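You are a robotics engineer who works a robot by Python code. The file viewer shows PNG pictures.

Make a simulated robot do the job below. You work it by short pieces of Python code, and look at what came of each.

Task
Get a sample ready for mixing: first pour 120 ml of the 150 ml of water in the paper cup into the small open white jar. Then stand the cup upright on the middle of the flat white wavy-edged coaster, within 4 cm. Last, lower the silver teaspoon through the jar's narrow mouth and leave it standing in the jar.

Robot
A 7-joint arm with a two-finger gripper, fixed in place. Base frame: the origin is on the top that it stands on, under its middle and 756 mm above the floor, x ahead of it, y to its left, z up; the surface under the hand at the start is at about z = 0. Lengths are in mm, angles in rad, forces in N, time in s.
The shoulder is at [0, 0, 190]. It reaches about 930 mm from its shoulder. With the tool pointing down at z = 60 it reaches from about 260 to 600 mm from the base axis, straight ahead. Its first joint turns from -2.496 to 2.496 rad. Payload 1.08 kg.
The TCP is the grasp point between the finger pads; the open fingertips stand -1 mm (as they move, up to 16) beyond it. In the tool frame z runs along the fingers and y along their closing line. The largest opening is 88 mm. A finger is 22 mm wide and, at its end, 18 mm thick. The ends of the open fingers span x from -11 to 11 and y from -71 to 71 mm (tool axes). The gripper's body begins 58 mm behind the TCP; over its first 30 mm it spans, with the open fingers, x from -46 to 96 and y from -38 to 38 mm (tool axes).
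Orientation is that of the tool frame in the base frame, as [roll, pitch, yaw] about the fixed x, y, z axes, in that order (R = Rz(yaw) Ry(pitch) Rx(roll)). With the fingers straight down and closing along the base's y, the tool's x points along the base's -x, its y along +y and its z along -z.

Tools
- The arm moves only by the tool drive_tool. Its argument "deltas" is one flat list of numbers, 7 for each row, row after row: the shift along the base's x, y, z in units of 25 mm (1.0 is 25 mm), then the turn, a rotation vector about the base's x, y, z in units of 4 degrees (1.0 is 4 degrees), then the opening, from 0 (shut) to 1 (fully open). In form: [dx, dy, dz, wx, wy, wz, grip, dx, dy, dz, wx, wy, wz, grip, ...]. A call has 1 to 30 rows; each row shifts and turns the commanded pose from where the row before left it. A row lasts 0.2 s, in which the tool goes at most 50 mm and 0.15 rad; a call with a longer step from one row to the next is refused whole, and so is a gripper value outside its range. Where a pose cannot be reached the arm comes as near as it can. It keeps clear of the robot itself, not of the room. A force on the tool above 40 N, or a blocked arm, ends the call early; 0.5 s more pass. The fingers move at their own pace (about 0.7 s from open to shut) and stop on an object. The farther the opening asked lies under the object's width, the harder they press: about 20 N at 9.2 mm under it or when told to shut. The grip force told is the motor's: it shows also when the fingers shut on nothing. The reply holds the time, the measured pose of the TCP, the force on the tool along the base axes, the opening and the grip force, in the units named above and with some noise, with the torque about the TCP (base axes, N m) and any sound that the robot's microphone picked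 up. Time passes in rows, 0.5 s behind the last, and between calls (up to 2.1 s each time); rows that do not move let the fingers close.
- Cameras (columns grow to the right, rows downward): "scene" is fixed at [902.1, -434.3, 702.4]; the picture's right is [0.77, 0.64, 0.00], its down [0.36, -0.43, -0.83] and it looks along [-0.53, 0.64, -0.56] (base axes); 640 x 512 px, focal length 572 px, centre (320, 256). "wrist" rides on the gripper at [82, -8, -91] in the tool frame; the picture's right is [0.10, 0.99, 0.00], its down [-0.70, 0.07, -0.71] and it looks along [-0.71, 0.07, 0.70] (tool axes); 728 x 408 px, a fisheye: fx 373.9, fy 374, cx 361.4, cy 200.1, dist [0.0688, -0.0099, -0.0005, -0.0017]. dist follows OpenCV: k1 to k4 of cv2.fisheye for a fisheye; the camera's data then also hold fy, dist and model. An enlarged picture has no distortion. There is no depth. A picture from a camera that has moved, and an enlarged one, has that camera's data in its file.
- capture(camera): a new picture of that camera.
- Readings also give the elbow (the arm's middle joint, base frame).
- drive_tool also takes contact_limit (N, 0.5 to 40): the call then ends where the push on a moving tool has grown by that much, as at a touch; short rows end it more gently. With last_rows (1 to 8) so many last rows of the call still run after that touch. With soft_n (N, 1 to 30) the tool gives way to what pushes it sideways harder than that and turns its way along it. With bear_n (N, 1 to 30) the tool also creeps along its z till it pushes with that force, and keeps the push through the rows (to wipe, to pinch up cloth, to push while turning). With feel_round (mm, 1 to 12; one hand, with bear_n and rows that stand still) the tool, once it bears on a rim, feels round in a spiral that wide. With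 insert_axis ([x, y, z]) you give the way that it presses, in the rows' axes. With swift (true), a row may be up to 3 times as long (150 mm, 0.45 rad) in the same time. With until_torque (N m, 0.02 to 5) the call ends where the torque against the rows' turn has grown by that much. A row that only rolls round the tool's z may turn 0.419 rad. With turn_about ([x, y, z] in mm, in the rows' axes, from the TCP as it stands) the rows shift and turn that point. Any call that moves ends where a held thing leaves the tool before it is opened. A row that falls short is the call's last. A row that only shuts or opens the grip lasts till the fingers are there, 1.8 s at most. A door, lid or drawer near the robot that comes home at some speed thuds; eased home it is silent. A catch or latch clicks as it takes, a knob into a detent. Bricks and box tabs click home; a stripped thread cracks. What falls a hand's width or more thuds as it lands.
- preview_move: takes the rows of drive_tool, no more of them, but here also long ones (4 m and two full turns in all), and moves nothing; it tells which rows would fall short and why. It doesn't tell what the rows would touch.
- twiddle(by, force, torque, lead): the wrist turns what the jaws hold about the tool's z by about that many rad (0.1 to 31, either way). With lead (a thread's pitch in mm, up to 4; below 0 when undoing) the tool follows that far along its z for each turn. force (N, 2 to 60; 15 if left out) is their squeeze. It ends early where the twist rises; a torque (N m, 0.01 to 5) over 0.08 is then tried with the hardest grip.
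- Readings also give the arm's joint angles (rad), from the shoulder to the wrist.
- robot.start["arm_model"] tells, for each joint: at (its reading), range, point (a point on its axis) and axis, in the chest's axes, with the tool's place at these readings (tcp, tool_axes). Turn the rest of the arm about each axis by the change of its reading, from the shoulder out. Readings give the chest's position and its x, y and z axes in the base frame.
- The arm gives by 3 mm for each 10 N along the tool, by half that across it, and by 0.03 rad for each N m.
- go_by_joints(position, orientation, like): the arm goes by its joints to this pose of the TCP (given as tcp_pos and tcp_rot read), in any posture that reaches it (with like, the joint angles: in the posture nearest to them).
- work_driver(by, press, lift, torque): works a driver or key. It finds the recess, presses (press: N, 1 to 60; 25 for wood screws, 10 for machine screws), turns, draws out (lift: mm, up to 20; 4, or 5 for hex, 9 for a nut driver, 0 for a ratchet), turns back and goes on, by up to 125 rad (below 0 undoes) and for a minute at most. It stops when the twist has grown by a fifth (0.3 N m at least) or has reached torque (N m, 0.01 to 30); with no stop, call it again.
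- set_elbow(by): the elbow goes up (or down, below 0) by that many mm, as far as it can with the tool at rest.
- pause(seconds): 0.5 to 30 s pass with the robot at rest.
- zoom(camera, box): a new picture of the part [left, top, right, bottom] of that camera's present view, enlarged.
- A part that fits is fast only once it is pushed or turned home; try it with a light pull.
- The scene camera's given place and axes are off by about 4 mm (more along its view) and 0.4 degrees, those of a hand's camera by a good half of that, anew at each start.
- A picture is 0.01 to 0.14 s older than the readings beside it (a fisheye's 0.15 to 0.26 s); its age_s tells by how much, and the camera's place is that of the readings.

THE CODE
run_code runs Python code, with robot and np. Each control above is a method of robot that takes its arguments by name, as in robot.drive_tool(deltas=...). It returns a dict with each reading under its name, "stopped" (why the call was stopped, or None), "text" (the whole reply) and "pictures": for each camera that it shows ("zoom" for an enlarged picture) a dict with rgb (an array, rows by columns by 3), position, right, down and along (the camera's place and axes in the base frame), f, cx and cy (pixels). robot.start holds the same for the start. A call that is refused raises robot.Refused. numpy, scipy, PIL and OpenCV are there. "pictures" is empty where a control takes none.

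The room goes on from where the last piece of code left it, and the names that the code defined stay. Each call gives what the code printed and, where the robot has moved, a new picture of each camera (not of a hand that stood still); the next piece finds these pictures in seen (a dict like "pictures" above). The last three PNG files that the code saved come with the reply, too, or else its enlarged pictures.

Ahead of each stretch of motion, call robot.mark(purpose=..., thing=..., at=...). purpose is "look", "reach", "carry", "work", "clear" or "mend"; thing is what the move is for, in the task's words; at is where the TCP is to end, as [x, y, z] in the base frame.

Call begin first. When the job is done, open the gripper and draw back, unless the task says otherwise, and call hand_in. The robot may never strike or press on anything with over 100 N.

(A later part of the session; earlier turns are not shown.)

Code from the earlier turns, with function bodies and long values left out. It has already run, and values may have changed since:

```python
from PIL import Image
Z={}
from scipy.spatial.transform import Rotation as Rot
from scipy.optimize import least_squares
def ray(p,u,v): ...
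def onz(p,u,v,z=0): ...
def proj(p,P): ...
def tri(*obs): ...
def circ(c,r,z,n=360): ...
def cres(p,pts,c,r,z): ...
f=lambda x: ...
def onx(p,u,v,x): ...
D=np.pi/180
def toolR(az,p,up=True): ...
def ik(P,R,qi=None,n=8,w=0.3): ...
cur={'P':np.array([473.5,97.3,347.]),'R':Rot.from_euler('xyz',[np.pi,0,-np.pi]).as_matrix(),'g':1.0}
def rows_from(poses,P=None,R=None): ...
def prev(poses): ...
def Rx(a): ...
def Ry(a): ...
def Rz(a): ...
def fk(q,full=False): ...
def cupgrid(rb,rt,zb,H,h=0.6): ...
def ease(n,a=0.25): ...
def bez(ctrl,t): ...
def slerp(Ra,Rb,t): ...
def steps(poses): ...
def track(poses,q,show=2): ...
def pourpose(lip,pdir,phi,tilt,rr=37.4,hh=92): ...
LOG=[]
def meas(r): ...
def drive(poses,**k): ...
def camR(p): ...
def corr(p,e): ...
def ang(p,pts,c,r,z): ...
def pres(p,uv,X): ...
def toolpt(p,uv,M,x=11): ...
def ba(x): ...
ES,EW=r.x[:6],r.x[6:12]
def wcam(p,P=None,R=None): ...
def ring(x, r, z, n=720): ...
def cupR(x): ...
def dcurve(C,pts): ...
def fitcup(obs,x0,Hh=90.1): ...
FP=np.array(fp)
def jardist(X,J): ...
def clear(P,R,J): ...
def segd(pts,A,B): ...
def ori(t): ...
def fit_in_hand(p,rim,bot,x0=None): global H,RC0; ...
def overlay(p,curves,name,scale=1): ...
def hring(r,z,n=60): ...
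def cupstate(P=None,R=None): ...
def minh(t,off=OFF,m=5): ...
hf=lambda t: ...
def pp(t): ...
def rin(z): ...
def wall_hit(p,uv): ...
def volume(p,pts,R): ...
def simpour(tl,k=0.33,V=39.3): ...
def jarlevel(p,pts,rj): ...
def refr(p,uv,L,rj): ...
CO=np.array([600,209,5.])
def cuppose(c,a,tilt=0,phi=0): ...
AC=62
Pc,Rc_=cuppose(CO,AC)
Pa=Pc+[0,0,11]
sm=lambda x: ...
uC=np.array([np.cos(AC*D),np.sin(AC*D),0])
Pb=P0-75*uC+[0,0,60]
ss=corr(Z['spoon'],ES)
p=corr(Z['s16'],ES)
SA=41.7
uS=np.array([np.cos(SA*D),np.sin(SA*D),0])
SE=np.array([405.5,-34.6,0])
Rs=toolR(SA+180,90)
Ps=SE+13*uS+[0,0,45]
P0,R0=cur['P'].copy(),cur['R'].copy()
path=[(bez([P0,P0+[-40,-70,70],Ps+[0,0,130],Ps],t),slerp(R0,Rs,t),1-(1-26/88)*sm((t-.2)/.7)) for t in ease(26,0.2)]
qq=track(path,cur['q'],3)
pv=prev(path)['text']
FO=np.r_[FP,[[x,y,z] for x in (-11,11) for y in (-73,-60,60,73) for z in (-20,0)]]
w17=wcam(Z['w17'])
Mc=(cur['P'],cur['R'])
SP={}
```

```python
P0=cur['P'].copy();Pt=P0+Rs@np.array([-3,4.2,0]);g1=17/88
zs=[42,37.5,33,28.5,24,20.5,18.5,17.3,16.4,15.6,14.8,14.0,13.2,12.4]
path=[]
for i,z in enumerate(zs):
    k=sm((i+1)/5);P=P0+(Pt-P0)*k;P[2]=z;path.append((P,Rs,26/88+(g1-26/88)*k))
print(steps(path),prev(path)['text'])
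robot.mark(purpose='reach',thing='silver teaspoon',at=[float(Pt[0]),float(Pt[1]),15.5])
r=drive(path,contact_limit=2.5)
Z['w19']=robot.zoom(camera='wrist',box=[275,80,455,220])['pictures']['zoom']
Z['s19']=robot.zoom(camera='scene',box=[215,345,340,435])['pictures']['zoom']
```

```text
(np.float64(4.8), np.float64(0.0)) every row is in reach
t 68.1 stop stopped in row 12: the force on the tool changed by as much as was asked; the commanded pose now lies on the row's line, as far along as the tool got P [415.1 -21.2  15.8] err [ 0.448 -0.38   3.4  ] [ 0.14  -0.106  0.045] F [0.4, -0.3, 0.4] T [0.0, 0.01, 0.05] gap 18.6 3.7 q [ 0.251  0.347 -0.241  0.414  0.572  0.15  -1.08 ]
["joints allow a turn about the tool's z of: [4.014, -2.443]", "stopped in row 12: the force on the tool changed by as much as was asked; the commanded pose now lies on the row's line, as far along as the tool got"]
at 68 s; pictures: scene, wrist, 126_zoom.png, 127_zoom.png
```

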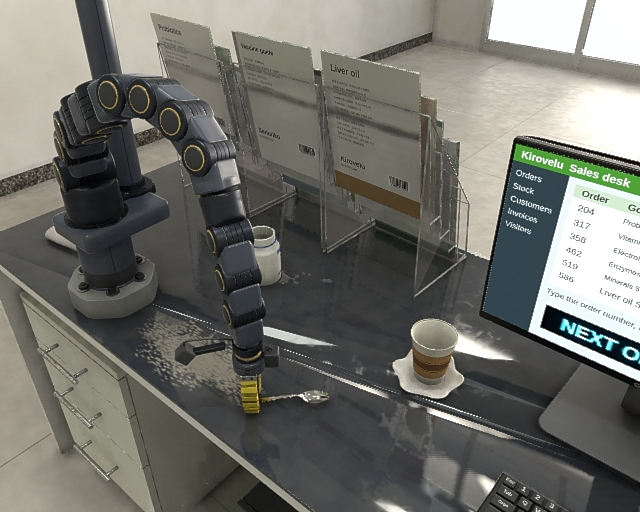

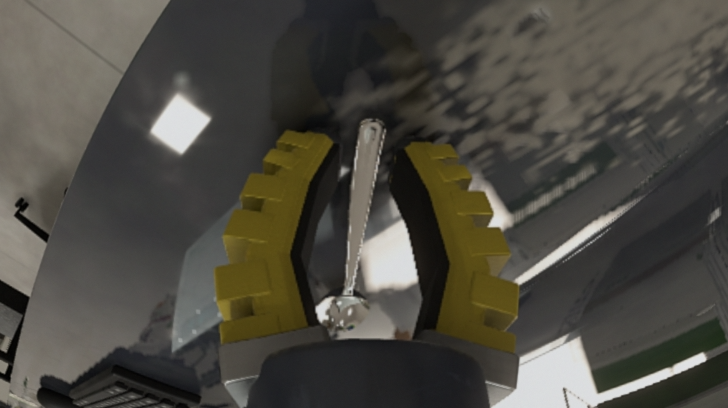

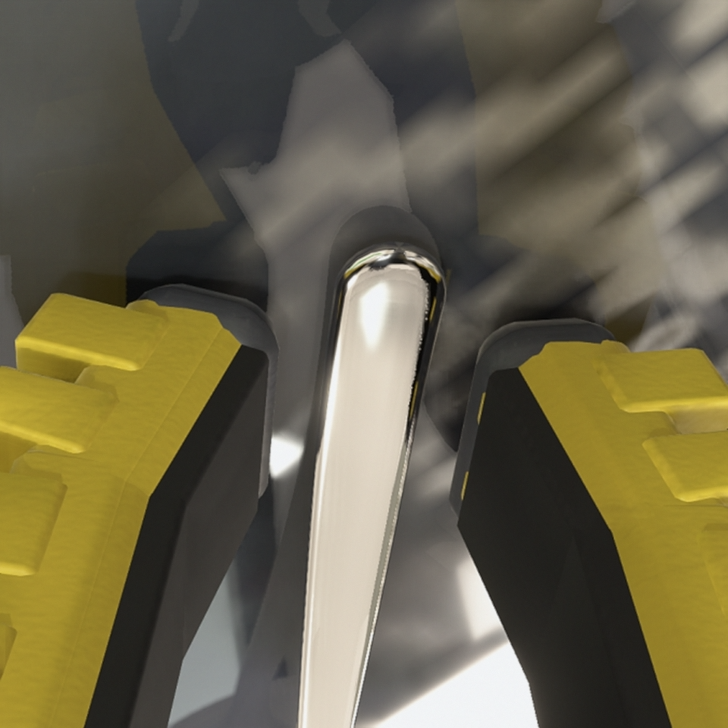

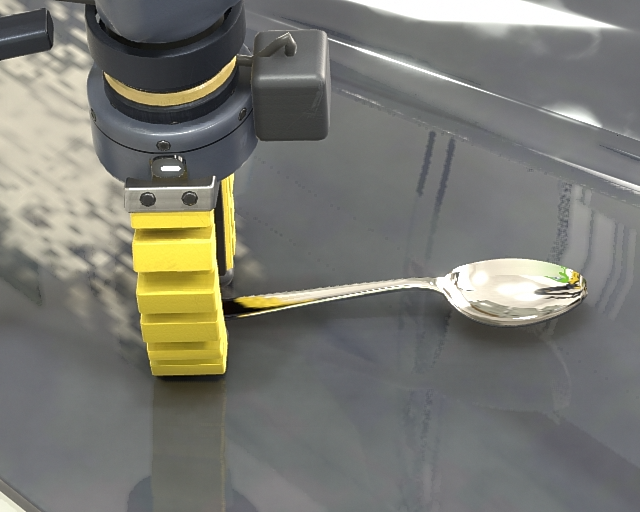

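```python
cur['P']=np.array([Pt[0],Pt[1],15.4]);cur['R']=Rs
r=drive([(cur['P'],Rs,g) for g in (8/88,0,0)])
Z['w20']=robot.zoom(camera='wrist',box=[275,80,455,220])['pictures']['zoom']
Z['s20']=robot.zoom(camera='scene',box=[215,345,340,435])['pictures']['zoom']
```

```text
t 69.3 stop None P [415.3 -21.3  17.3] err [ 0.648 -0.48   1.9  ] [ 0.089 -0.151  0.045] F [-0.2, -0.9, 4.0] T [0.01, 0.01, 0.01] gap 0.0 13.6 q [ 0.251  0.346 -0.241  0.415  0.571  0.152 -1.08 ]
['mean force: [-0.16, 0.08, 2.09]', "joints allow a turn about the tool's z of: [4.014, -2.443]"]
at 69 s; pictures: scene, wrist, 130_zoom.png, 131_zoom.png
```

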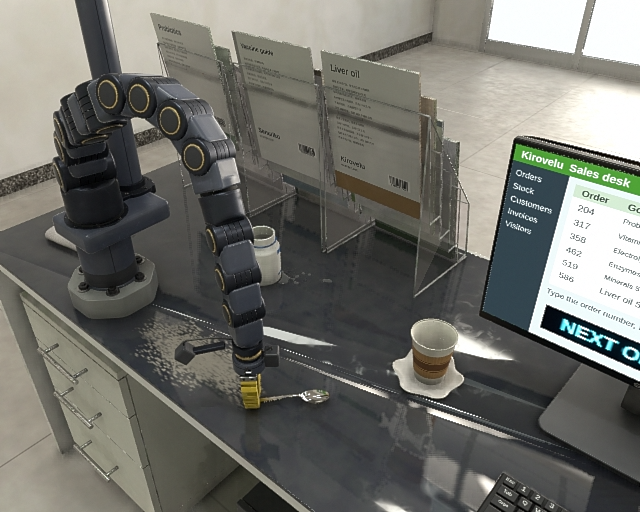

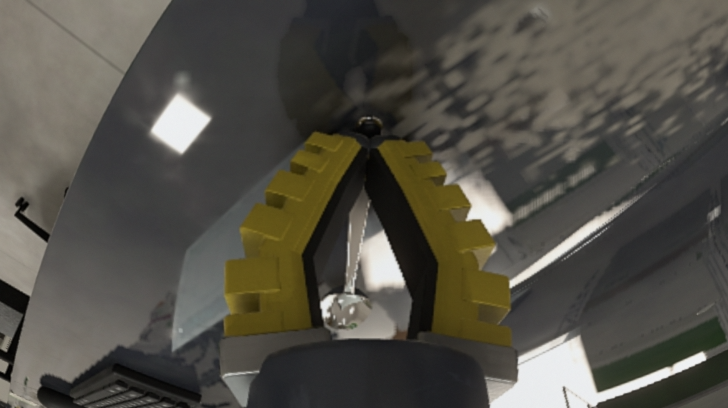

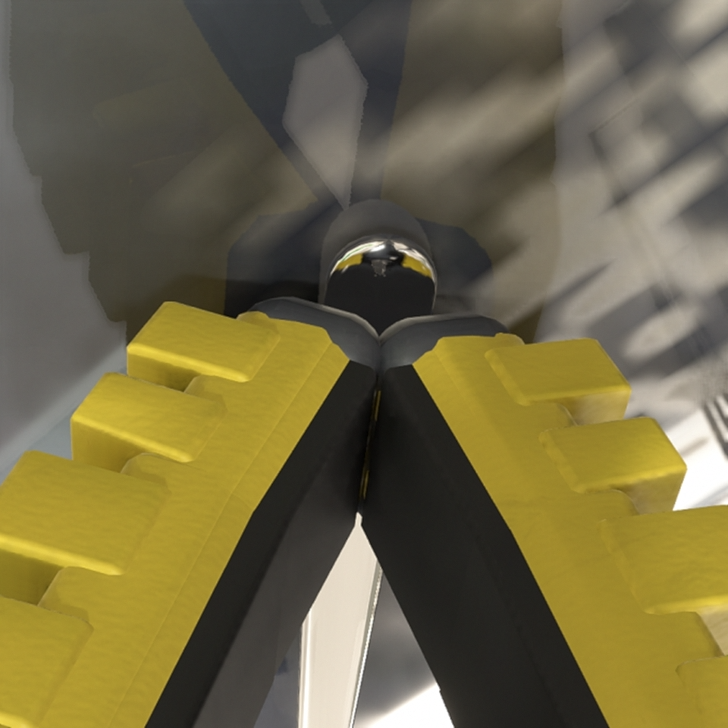

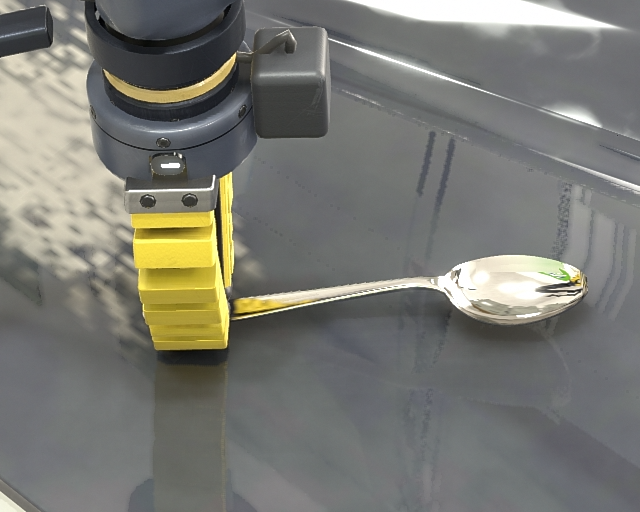

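```python
nS=np.array([-uS[1],uS[0],0])
E0=onz(ss,45,261,1.2);print(E0)
def onplane(p,uv,off=0):
    o,d=ray(p,*uv);X=o+d*((E0+off*nS-o)@nS)/(d@nS);return np.array([(X-E0)@uS,X[2]])
im=Image.fromarray(Z['sp16']['rgb'][190:300,30:400]).resize((1480,440),Image.BICUBIC)
im2=Image.fromarray(Z['spoon']['rgb'][190:300,30:400]).resize((1480,440),Image.BICUBIC)
Image.fromarray(np.vstack([np.array(im),np.array(im2)])).save('h.png')
g=Z['spoon']['rgb'].astype(float).mean(2)
for u in range(130,385,15):
    col=g[215:285,u];c0=int(np.interp(u,[130,380],[259,228]))-215
    idx=np.nonzero(col>150)[0];idx=idx[abs(idx-c0)<16];print(u,idx.min()+215,idx.max()+215,onplane(ss,(u,215+(idx.min()+idx.max())/2)))
print(onplane(ss,(551,234)))
w20=wcam(Z['w20']);Mc=(cur['P'],cur['R'])
for uv in [(380,340),(350,312),(290,297),(262,301),(410,318),(470,314),(505,328),(375,372),(250,500)]:print(uv,toolpt(w20,uv,Mc),toolpt(w20,uv,Mc,9.5))
w19=wcam(Z['w19'])
for uv in [(278,360),(270,320),(240,298),(175,284),(145,293),(477,360),(490,332),(520,320),(590,321),(392,243),(337,290),(445,295),(316,450),(415,455)]:print(uv,toolpt(w19,uv,Mc,10),Rs.T@(onz(w19,*uv,2)-cur['P']))
```

```text
[403.957 -33.311   1.2  ]
130 244 270 [23.506  2.141]
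145 242 268 [27.684  2.824]
160 245 266 [31.805  2.508]
175 243 263 [35.99   3.391]
190 241 260 [40.172  4.273]
205 239 257 [44.351  5.154]
220 238 254 [48.516  5.835]
235 236 252 [52.68   6.516]
250 234 249 [56.848  7.395]
265 232 246 [61.013  8.274]
280 231 243 [65.168  8.953]
295 229 241 [69.32   9.632]
310 227 238 [73.475 10.508]
325 226 236 [77.616 10.988]
340 223 234 [81.765 11.864]
355 223 233 [85.893 11.948]
370 222 234 [90.018 11.834]
[139.926   8.071]
(380, 340) [11.    -0.188  8.194] [ 9.5    0.005 10.267]
(350, 312) [11.    -2.692 11.759] [ 9.5   -2.552 13.908]
(290, 297) [11.    -7.784 13.149] [ 9.5   -7.753 15.328]
(262, 301) [ 11.    -10.099  12.206] [  9.5   -10.118  14.365]
(410, 318) [11.     2.376 11.67 ] [ 9.5    2.624 13.817]
(470, 314) [11.     7.544 13.033] [ 9.5    7.901 15.209]
(505, 328) [11.    10.443 11.454] [ 9.5   10.863 13.597]
(375, 372) [11.    -0.625  3.835] [ 9.5   -0.442  5.815]
(250, 500) [ 11.     -9.731 -12.437] [  9.5    -9.741 -10.804]
(278, 360) [10.    -8.413  5.629] [ 4.142 -8.345 13.4  ]
(270, 320) [10.    -9.311 11.018] [ 8.301 -9.312 13.4  ]
(240, 298) [ 10.    -11.988  13.795] [ 10.274 -11.978  13.4  ]
(175, 284) [ 10.    -17.6    14.991] [ 11.091 -17.472  13.4  ]
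(145, 293) [ 10.    -19.963  13.284] [  9.919 -19.975  13.4  ]
(477, 360) [10.     8.029  7.985] [ 6.018  8.993 13.4  ]
(490, 332) [10.     9.377 12.105] [ 9.087  9.615 13.4  ]
(520, 320) [10.    12.129 14.261] [10.595 11.951 13.4  ]
(590, 321) [10.    18.353 15.054] [11.134 17.915 13.4  ]
(392, 243) [10.     1.153 24.504] [16.979  0.136 13.4  ]
(337, 290) [10.   -3.75 16.28] [11.951 -3.9   13.4  ]
(445, 295) [10.     5.709 17.007] [12.427  5.2   13.4  ]
(316, 450) [10.    -5.068 -5.164] [-5.791 -4.143 13.4  ]
(415, 455) [10.     2.523 -4.786] [-5.401  5.062 13.4  ]
at 69 s; pictures: h.png
```

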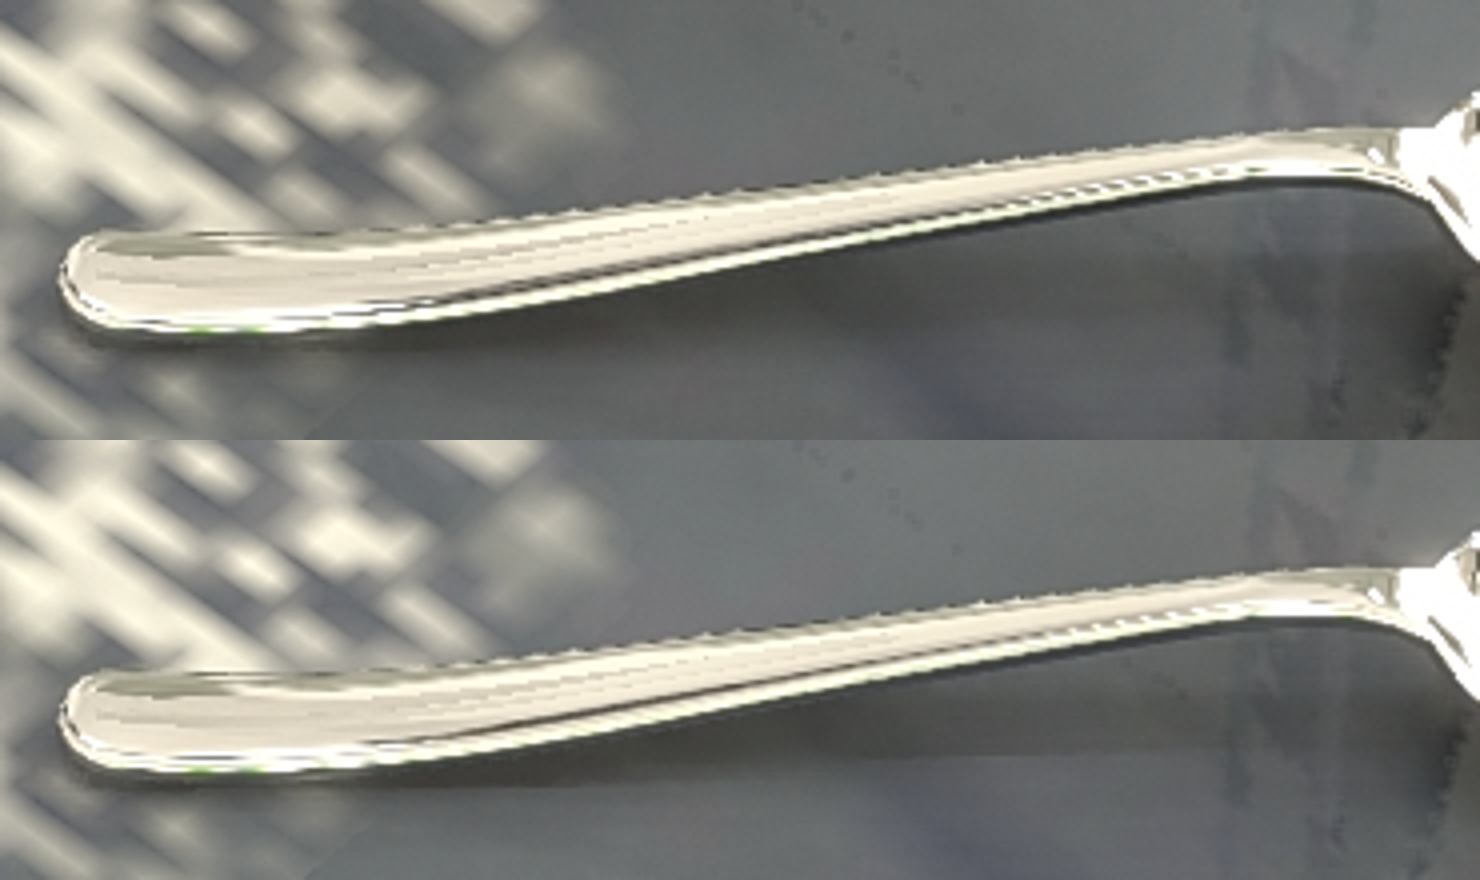

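```python
P0=cur['P'].copy();P1=P0+22*uS;GS=2.5/88
path=[(P0+[0,0,1],Rs,g1),(P0+[0,0,2]+1*uS,Rs,g1),(P0+[0,0,2.5]+7*uS,Rs,g1),(P0+[0,0,2.5]+15*uS,Rs,g1),(P0+[0,0,1.5]+21*uS,Rs,g1),(P1,Rs,g1),(P1,Rs,9/88),(P1,Rs,GS),(P1,Rs,GS)]
robot.mark(purpose='mend',thing='silver teaspoon',at=[float(x) for x in P1])
r=drive(path)
Z['w21']=robot.zoom(camera='wrist',box=[275,80,455,220])['pictures']['zoom']
Z['s21']=robot.zoom(camera='scene',box=[215,345,340,435])['pictures']['zoom']
```

```text
t 72.1 stop None P [431.3  -6.6  18.7] err [ 0.222 -0.415  3.3  ] [ 0.046 -0.189 -0.012] F [-0.2, 0.4, 6.0] T [0.04, 0.01, -0.02] gap 0.0 16.3 q [ 0.281  0.354 -0.291  0.384  0.553  0.178 -0.974]
['mean force: [-0.46, -0.13, 2.14]', "joints allow a turn about the tool's z of: [3.84, -2.443]"]
at 72 s; pictures: scene, wrist, 134_zoom.png, 135_zoom.png
```

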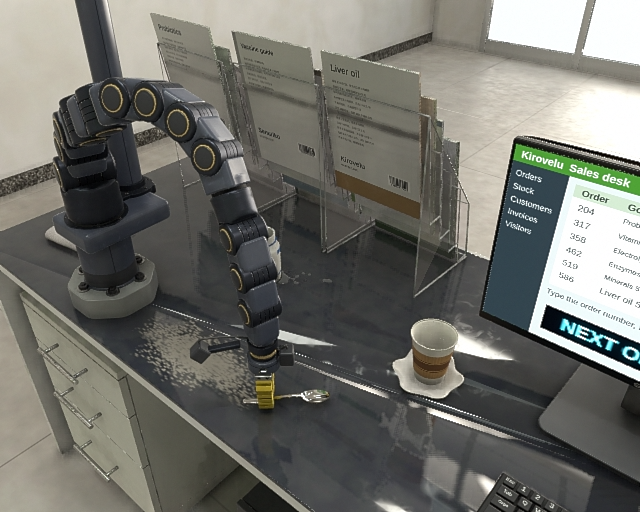

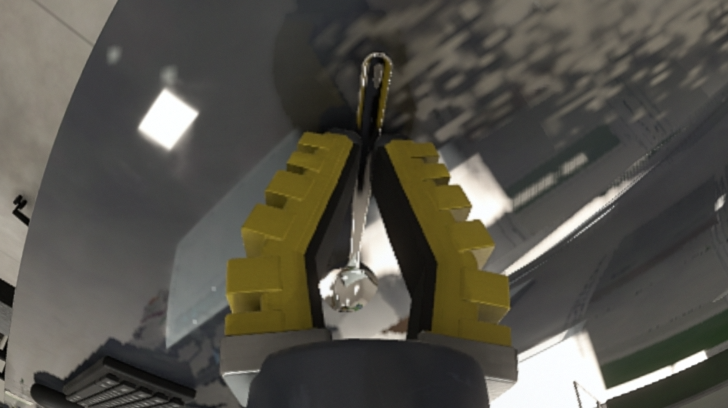

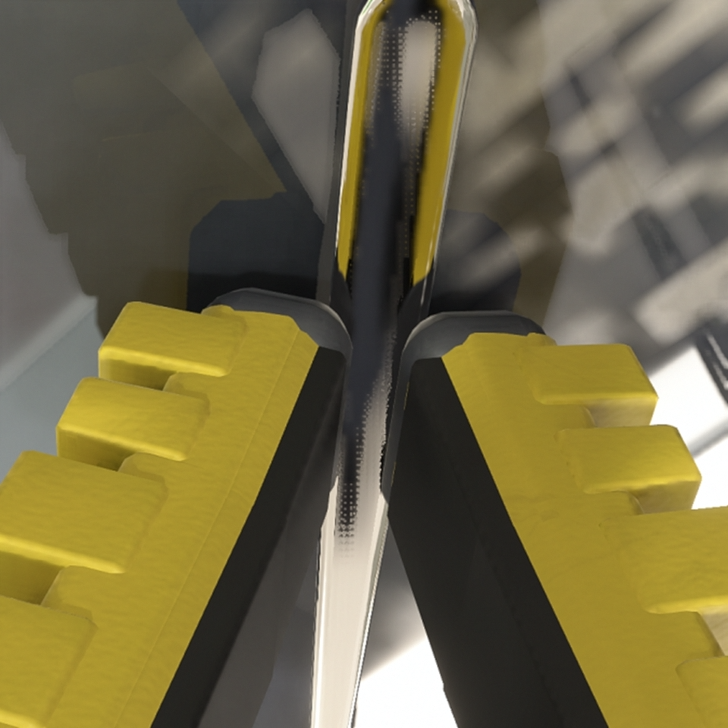

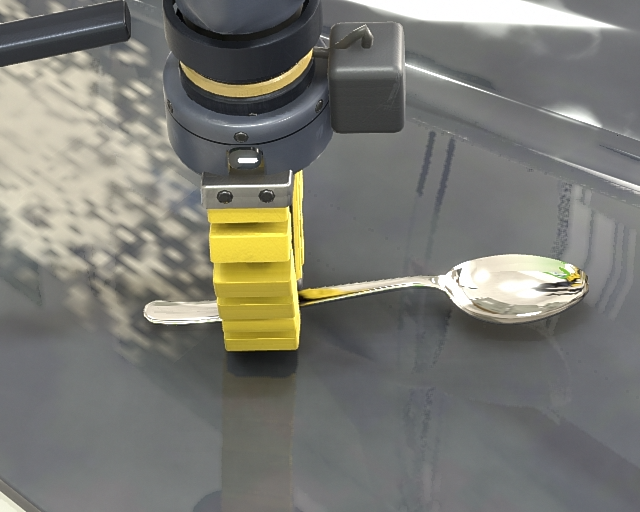

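```python
Z['w22']=robot.zoom(camera='wrist',box=[275,80,455,220])['pictures']['zoom']
robot.mark(purpose='carry',thing='silver teaspoon',at=[195.,228.,125.])
r=drive([(P1+[0,0,d],Rs,GS) for d in (1.5,4,8,13,17,19)])
Z['w23']=robot.zoom(camera='wrist',box=[275,80,455,220])['pictures']['zoom']
Z['s23']=robot.zoom(camera='scene',box=[215,335,340,425])['pictures']['zoom']
```

```text
t 73.2 stop stopped in row 5: the held thing left the tool; the commanded pose is now the measured one P [431.6  -6.7  29.7] err [ 0.522 -0.515 -4.7  ] [-0.03  -0.103 -0.012] F [0.0, 0.4, 0.5] T [-0.01, 0.03, -0.03] gap 4.0 4.4 q [ 0.269  0.344 -0.284  0.389  0.559  0.183 -0.983]
["joints allow a turn about the tool's z of: [4.014, -2.443]", 'stopped in row 5: the held thing left the tool; the commanded pose is now the measured one']
at 73 s; pictures: scene, wrist, 137_zoom.png, 139_zoom.png, 140_zoom.png
```

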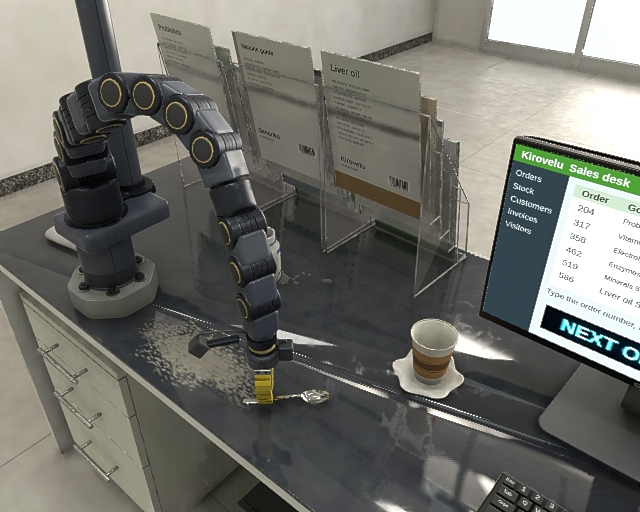

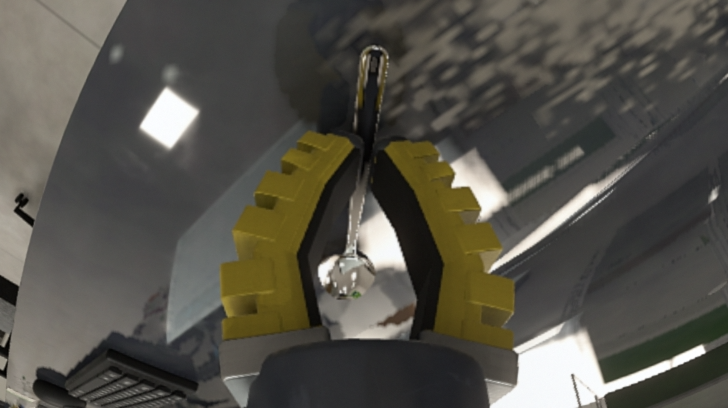

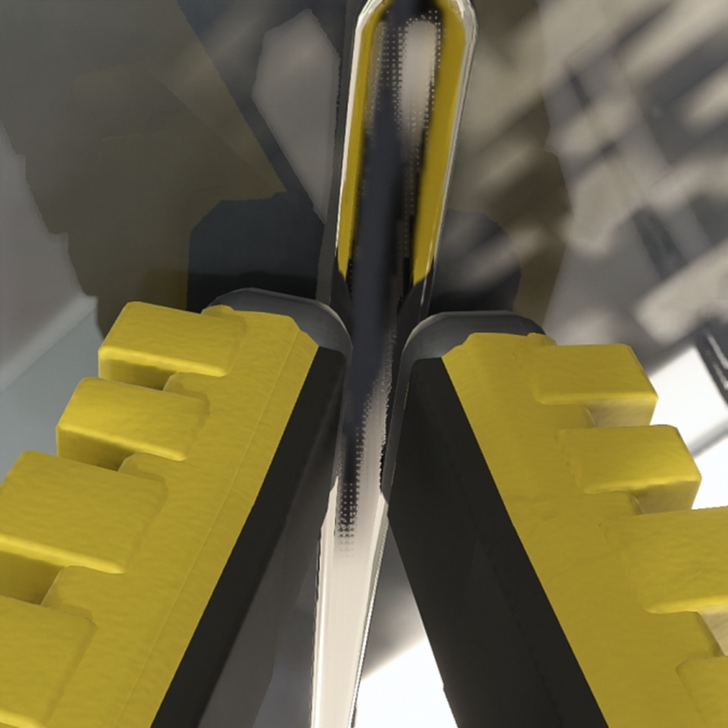

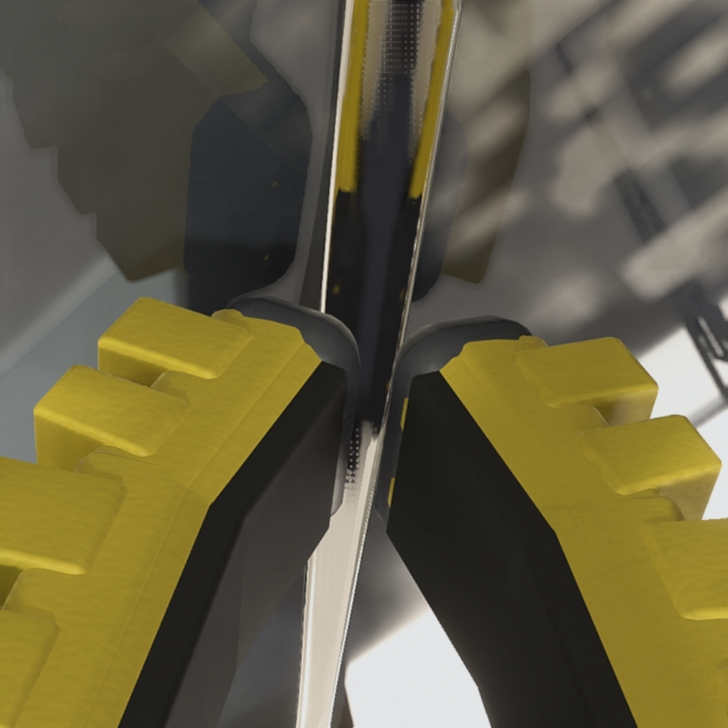

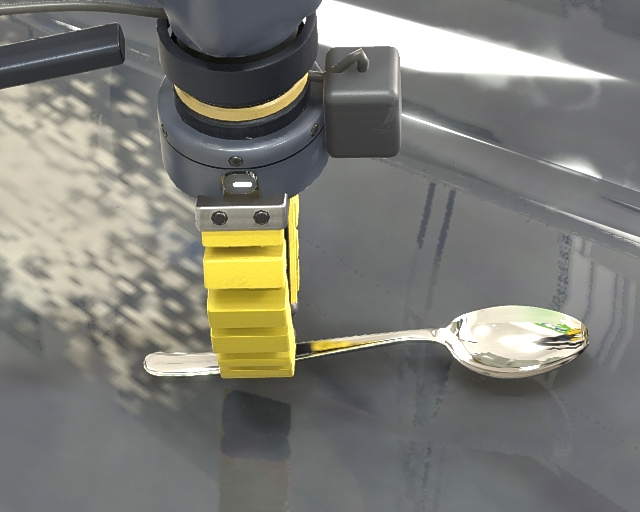

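```python
cur['R']=Rs;P0=cur['P'].copy();w23=wcam(Z['w23'])
for uv,z in (((343,5),2),((462,5),2),((323,300),6),((411,305),6),((299,720),12),((343,720),12)):print(Rs.T@(onz(w23,*uv,z)-P0))
yc=np.mean([(Rs.T@(onz(w23,*uv,z)-P0))[1] for uv,z in (((323,300),6),((411,305),6),((299,720),12),((343,720),12))]);print(yc)
P2=P0+14*uS+Rs[:,1]*yc;g2=13.5/88
path=[]
for i,z in enumerate([29.3,27.5,24,20,17,15.4,14.5,14.2,14.2,14.2]):
    k=sm((i+1)/4);P=P0+(P2-P0)*k;P[2]=z;path.append((P,Rs,g2))
P2=path[-1][0]
robot.mark(purpose='mend',thing='silver teaspoon',at=[float(x) for x in P2])
r=drive(path)
Z['w24']=robot.zoom(camera='wrist',box=[275,80,455,220])['pictures']['zoom']
Z['s24']=robot.zoom(camera='scene',box=[215,345,340,435])['pictures']['zoom']
```

```text
[30.009 -5.34  27.7  ]
[31.039  4.385 27.7  ]
[ 3.733 -4.553 23.7  ]
[ 4.057  3.664 23.7  ]
[-50.808  -2.354  17.7  ]
[-50.237   2.756  17.7  ]
-0.12164273234242873
t 75.3 stop None P [441.5   1.7  15.3] err [-0.634 -0.822  1.1  ] [ 0.056 -0.027 -0.012] F [-2.6, 0.2, 4.9] T [-0.04, 0.03, -0.02] gap 15.4 4.1 q [ 0.302  0.365 -0.316  0.363  0.524  0.192 -0.901]
['mean force: [-2.06, 0.23, 5.23]', "joints allow a turn about the tool's z of: [3.84, -2.269]"]
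at 75 s; pictures: scene, wrist, 143_zoom.png, 144_zoom.png
```

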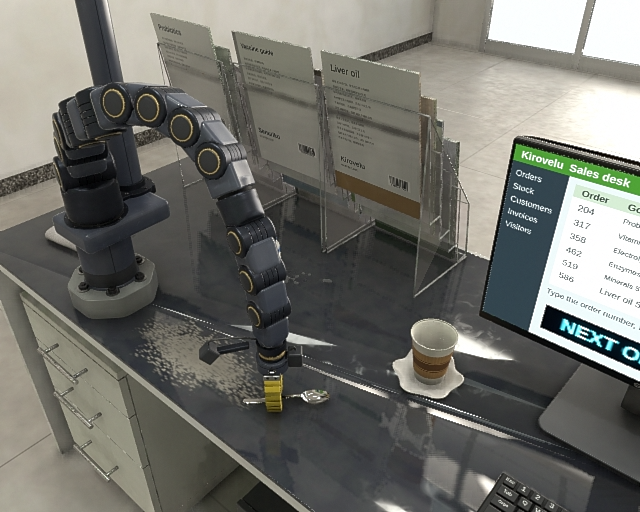

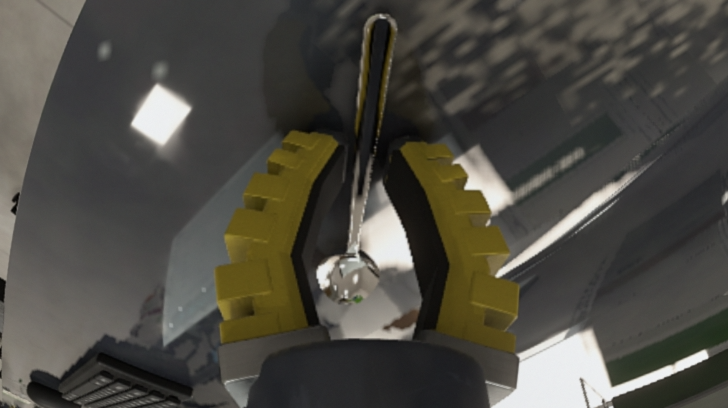

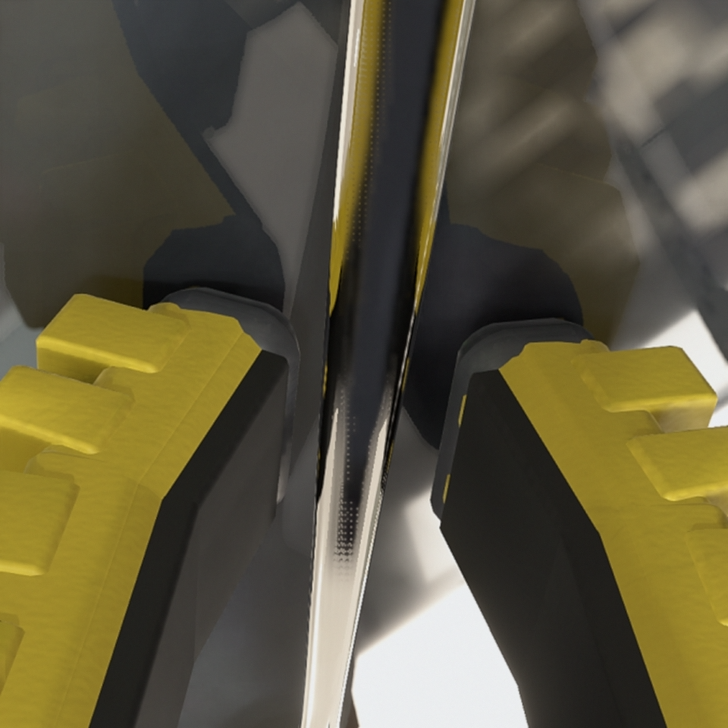

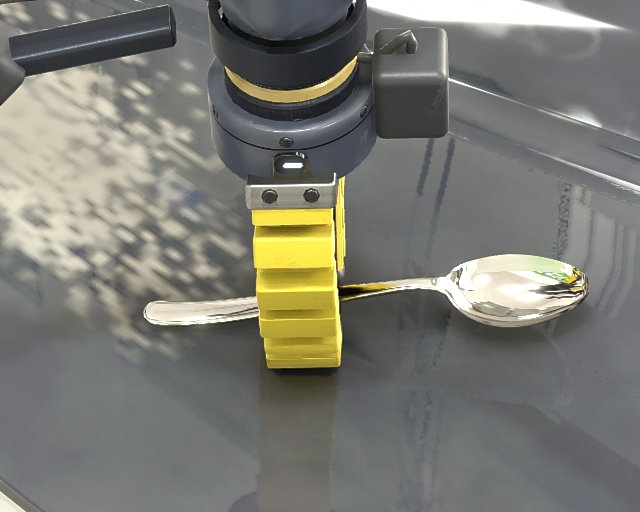

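```python
r=drive([(P2,Rs,7/88),(P2,Rs,0),(P2,Rs,0)])
Z['w25']=robot.zoom(camera='wrist',box=[275,80,455,220])['pictures']['zoom']
Z['s25']=robot.zoom(camera='scene',box=[215,345,340,435])['pictures']['zoom']
```

```text
t 81.3 stop None P [441.5   2.1  15.1] err [-0.634 -0.422  0.9  ] [ 0.025  0.023 -0.012] F [-1.9, 1.3, 5.2] T [0.05, 0.03, -0.02] gap 7.6 5.5 q [ 0.302  0.365 -0.316  0.363  0.524  0.192 -0.901]
['mean force: [-1.59, 1.45, 5.19]', "joints allow a turn about the tool's z of: [3.84, -2.269]"]
at 81 s; pictures: scene, wrist, 147_zoom.png, 148_zoom.png
```

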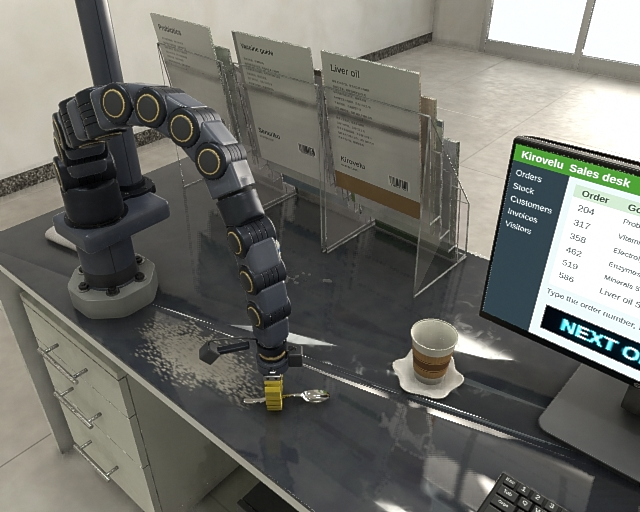

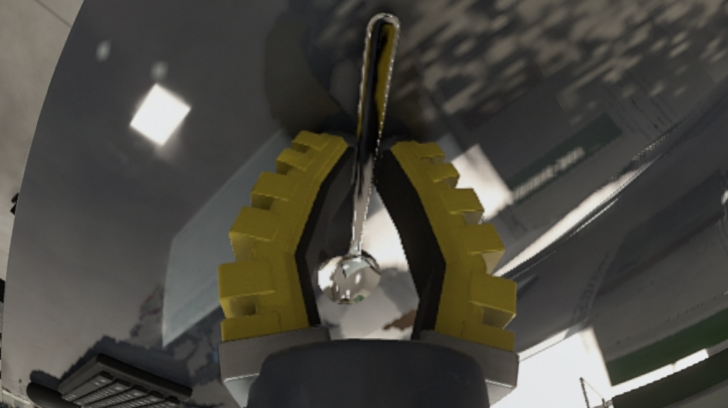

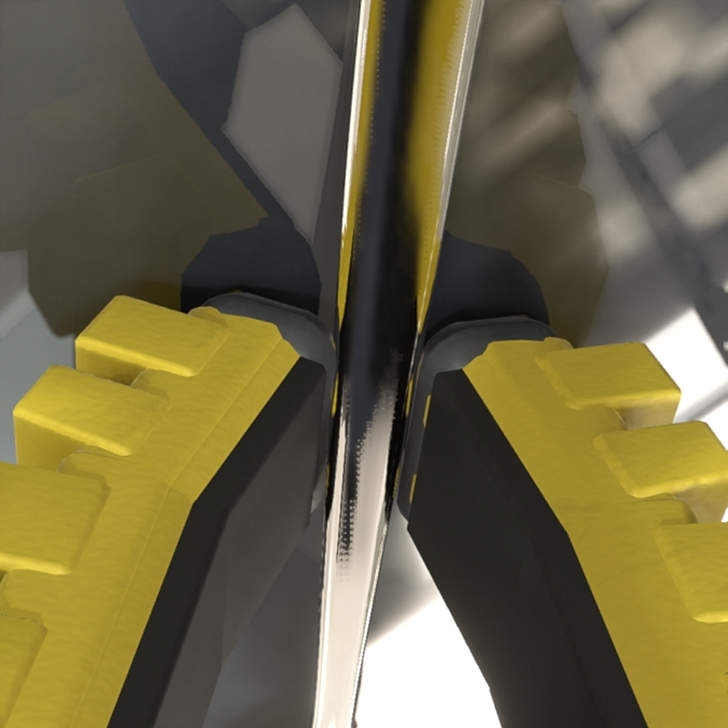

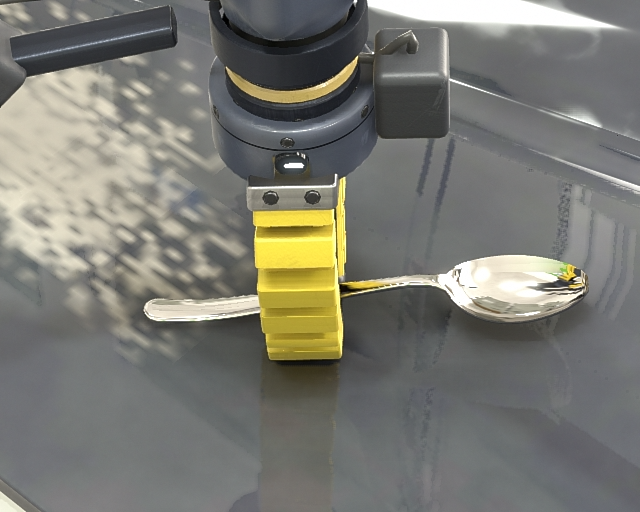

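```python
r=drive([(P2+[0,0,d],Rs,0) for d in (0.7,1.3,1.3,1.3)])
Z['w26']=robot.zoom(camera='wrist',box=[275,80,455,220])['pictures']['zoom']
Z['s26']=robot.zoom(camera='scene',box=[215,345,340,435])['pictures']['zoom']
```

```text
t 82.3 stop None P [440.6   4.   15.8] err [-1.534  1.478  0.3  ] [ 0.025  0.023 -0.012] F [-2.0, -0.2, 6.2] T [0.0, -0.02, -0.01] gap 0.0 18.1 q [ 0.298  0.363 -0.314  0.363  0.525  0.192 -0.904]
['mean force: [-1.1, 0.12, 4.7]', "joints allow a turn about the tool's z of: [3.84, -2.269]"]
at 82 s; pictures: scene, wrist, 151_zoom.png, 152_zoom.png
```

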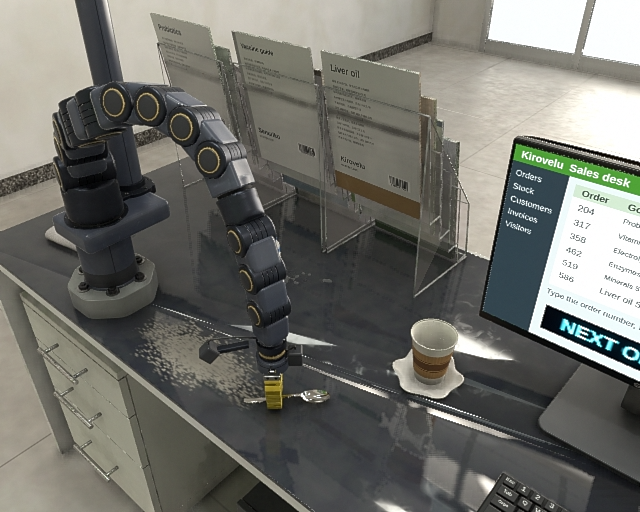

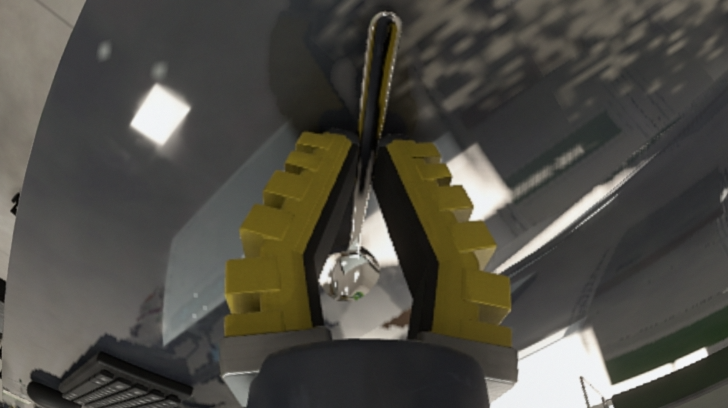

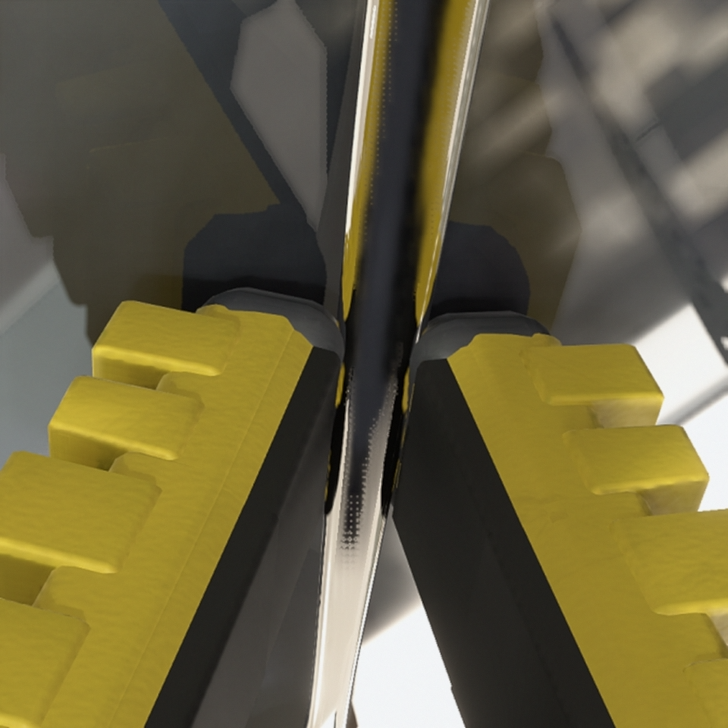

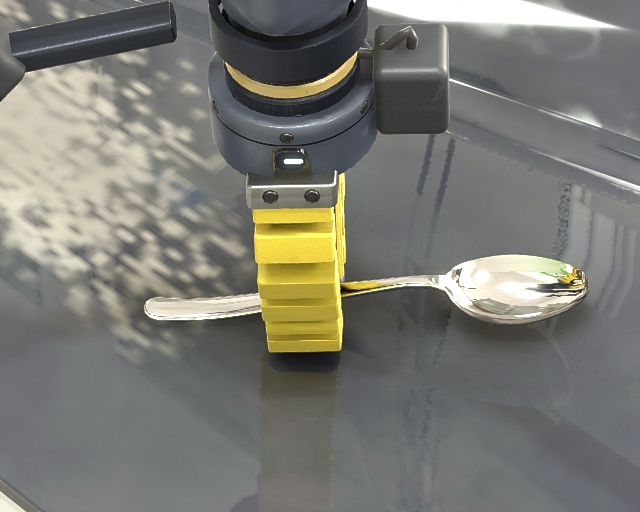

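```python
P3=cur['P'].copy()
robot.mark(purpose='carry',thing='silver teaspoon',at=[195.,228.,125.])
r=drive([(P3+[0,0,d],Rs,0) for d in (1,3,6.5,11,15.5,18.5,20)])
Z['w27']=robot.zoom(camera='wrist',box=[275,80,455,220])['pictures']['zoom']
Z['s27']=robot.zoom(camera='scene',box=[215,335,340,425])['pictures']['zoom']
```

```text
t 84.2 stop None P [441.    2.2  34.6] err [-1.134 -0.322 -0.9  ] [ 0.111  0.099 -0.069] F [0.4, 0.8, -0.7] T [-0.02, 0.0, 0.01] gap 23.1 3.8 q [ 0.279  0.346 -0.304  0.372  0.538  0.202 -0.923]
["joints allow a turn about the tool's z of: [3.84, -2.269]"]
at 84 s; pictures: scene, wrist, 155_zoom.png, 156_zoom.png
```

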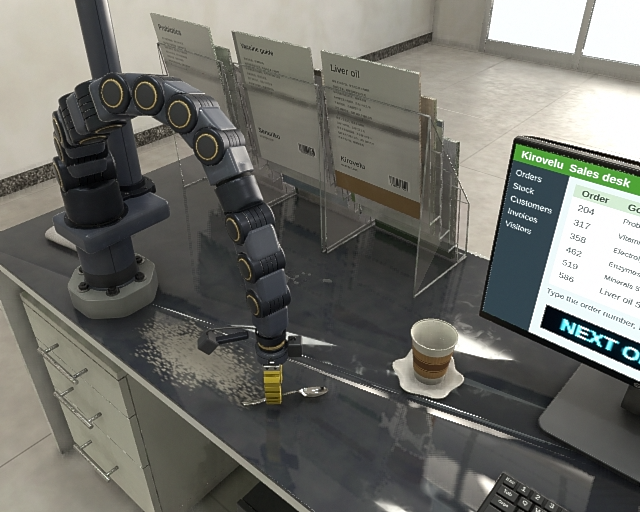

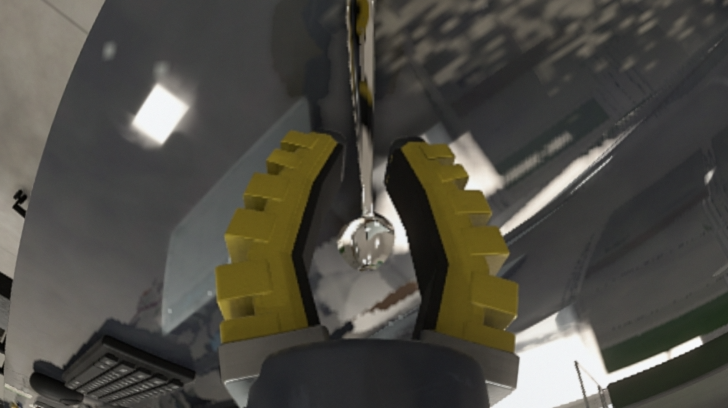

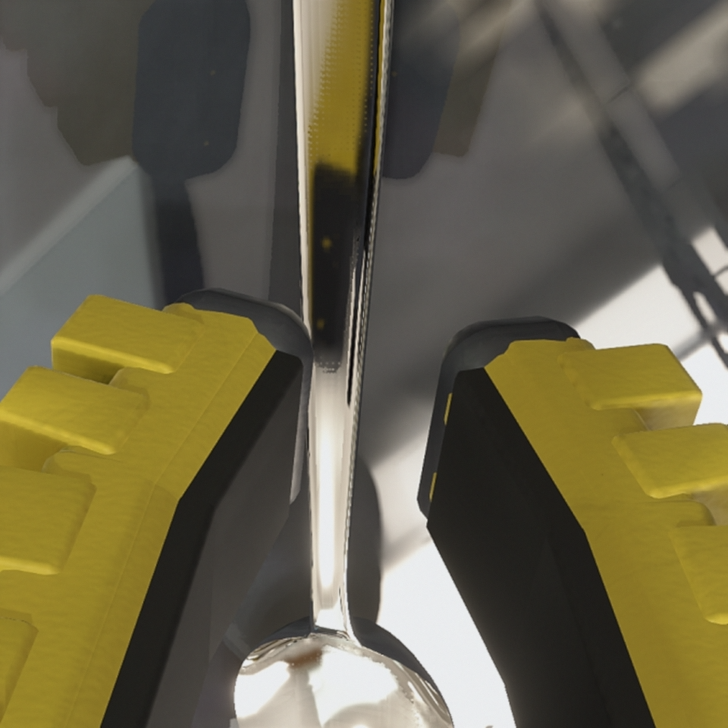

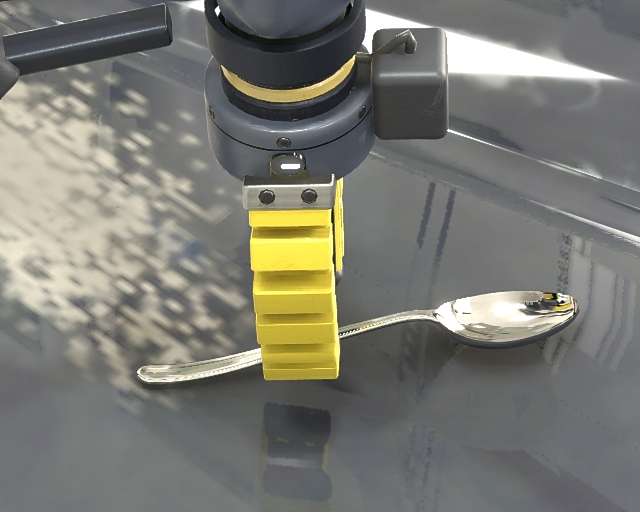

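```python
print(LOG[-1]['text']);print(rows_from([(cur['P'],Rs,0)]))
for i in range(6):
    r=robot.pause(seconds=0.5);print(r['clock'],r['finger_gap'],r['gripper_force'],r['tcp_pos'],r['stopped'],[k for k in r if k not in LOG[-1]])
Z['w28']=robot.zoom(camera='wrist',box=[215,0,515,300])['pictures']['zoom']
Z['s28']=robot.zoom(camera='scene',box=[215,335,340,425])['pictures']['zoom']
```

```text
clock: 84.2
tcp_pos: [441.0, 2.2, 34.6]
tcp_rot: [3.139, 0.0, -2.415]
contact_force: [0.4, 0.8, -0.7]
ft_torque: [-0.02, 0.0, 0.01]
finger_gap: 23.1
gripper_force: 3.8
joint angles: [0.279, 0.346, -0.304, 0.372, 0.538, 0.202, -0.923]
elbow: [348.1, 21.5, 407.9]
joints allow a turn about the tool's z of: [3.84, -2.269]
chest position: [0.0, 1.1, 274.8]
chest axes: [[1.0, 0.0, 0.0], [0.0, 1.0, 0.0], [0.0, 0.0, 1.0]]
[0.0, 0.0, 0.0, 0.0, 0.0, 0.0, 0.0]
85.3 0.0 10.9 [441.0, 1.9, 34.6] None ['mean force']
85.8 0.0 10.2 [441.1, 2.0, 34.6] None ['mean force']
86.3 0.0 9.9 [441.0, 1.9, 34.6] None ['mean force']
86.9 0.0 11.0 [441.0, 1.9, 34.6] None ['mean force']
87.4 0.0 11.0 [441.1, 1.9, 34.6] None ['mean force']
87.9 0.0 10.7 [441.0, 1.9, 34.6] None ['mean force']
at 88 s; pictures: scene, wrist, 164_zoom.png, 165_zoom.png
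```

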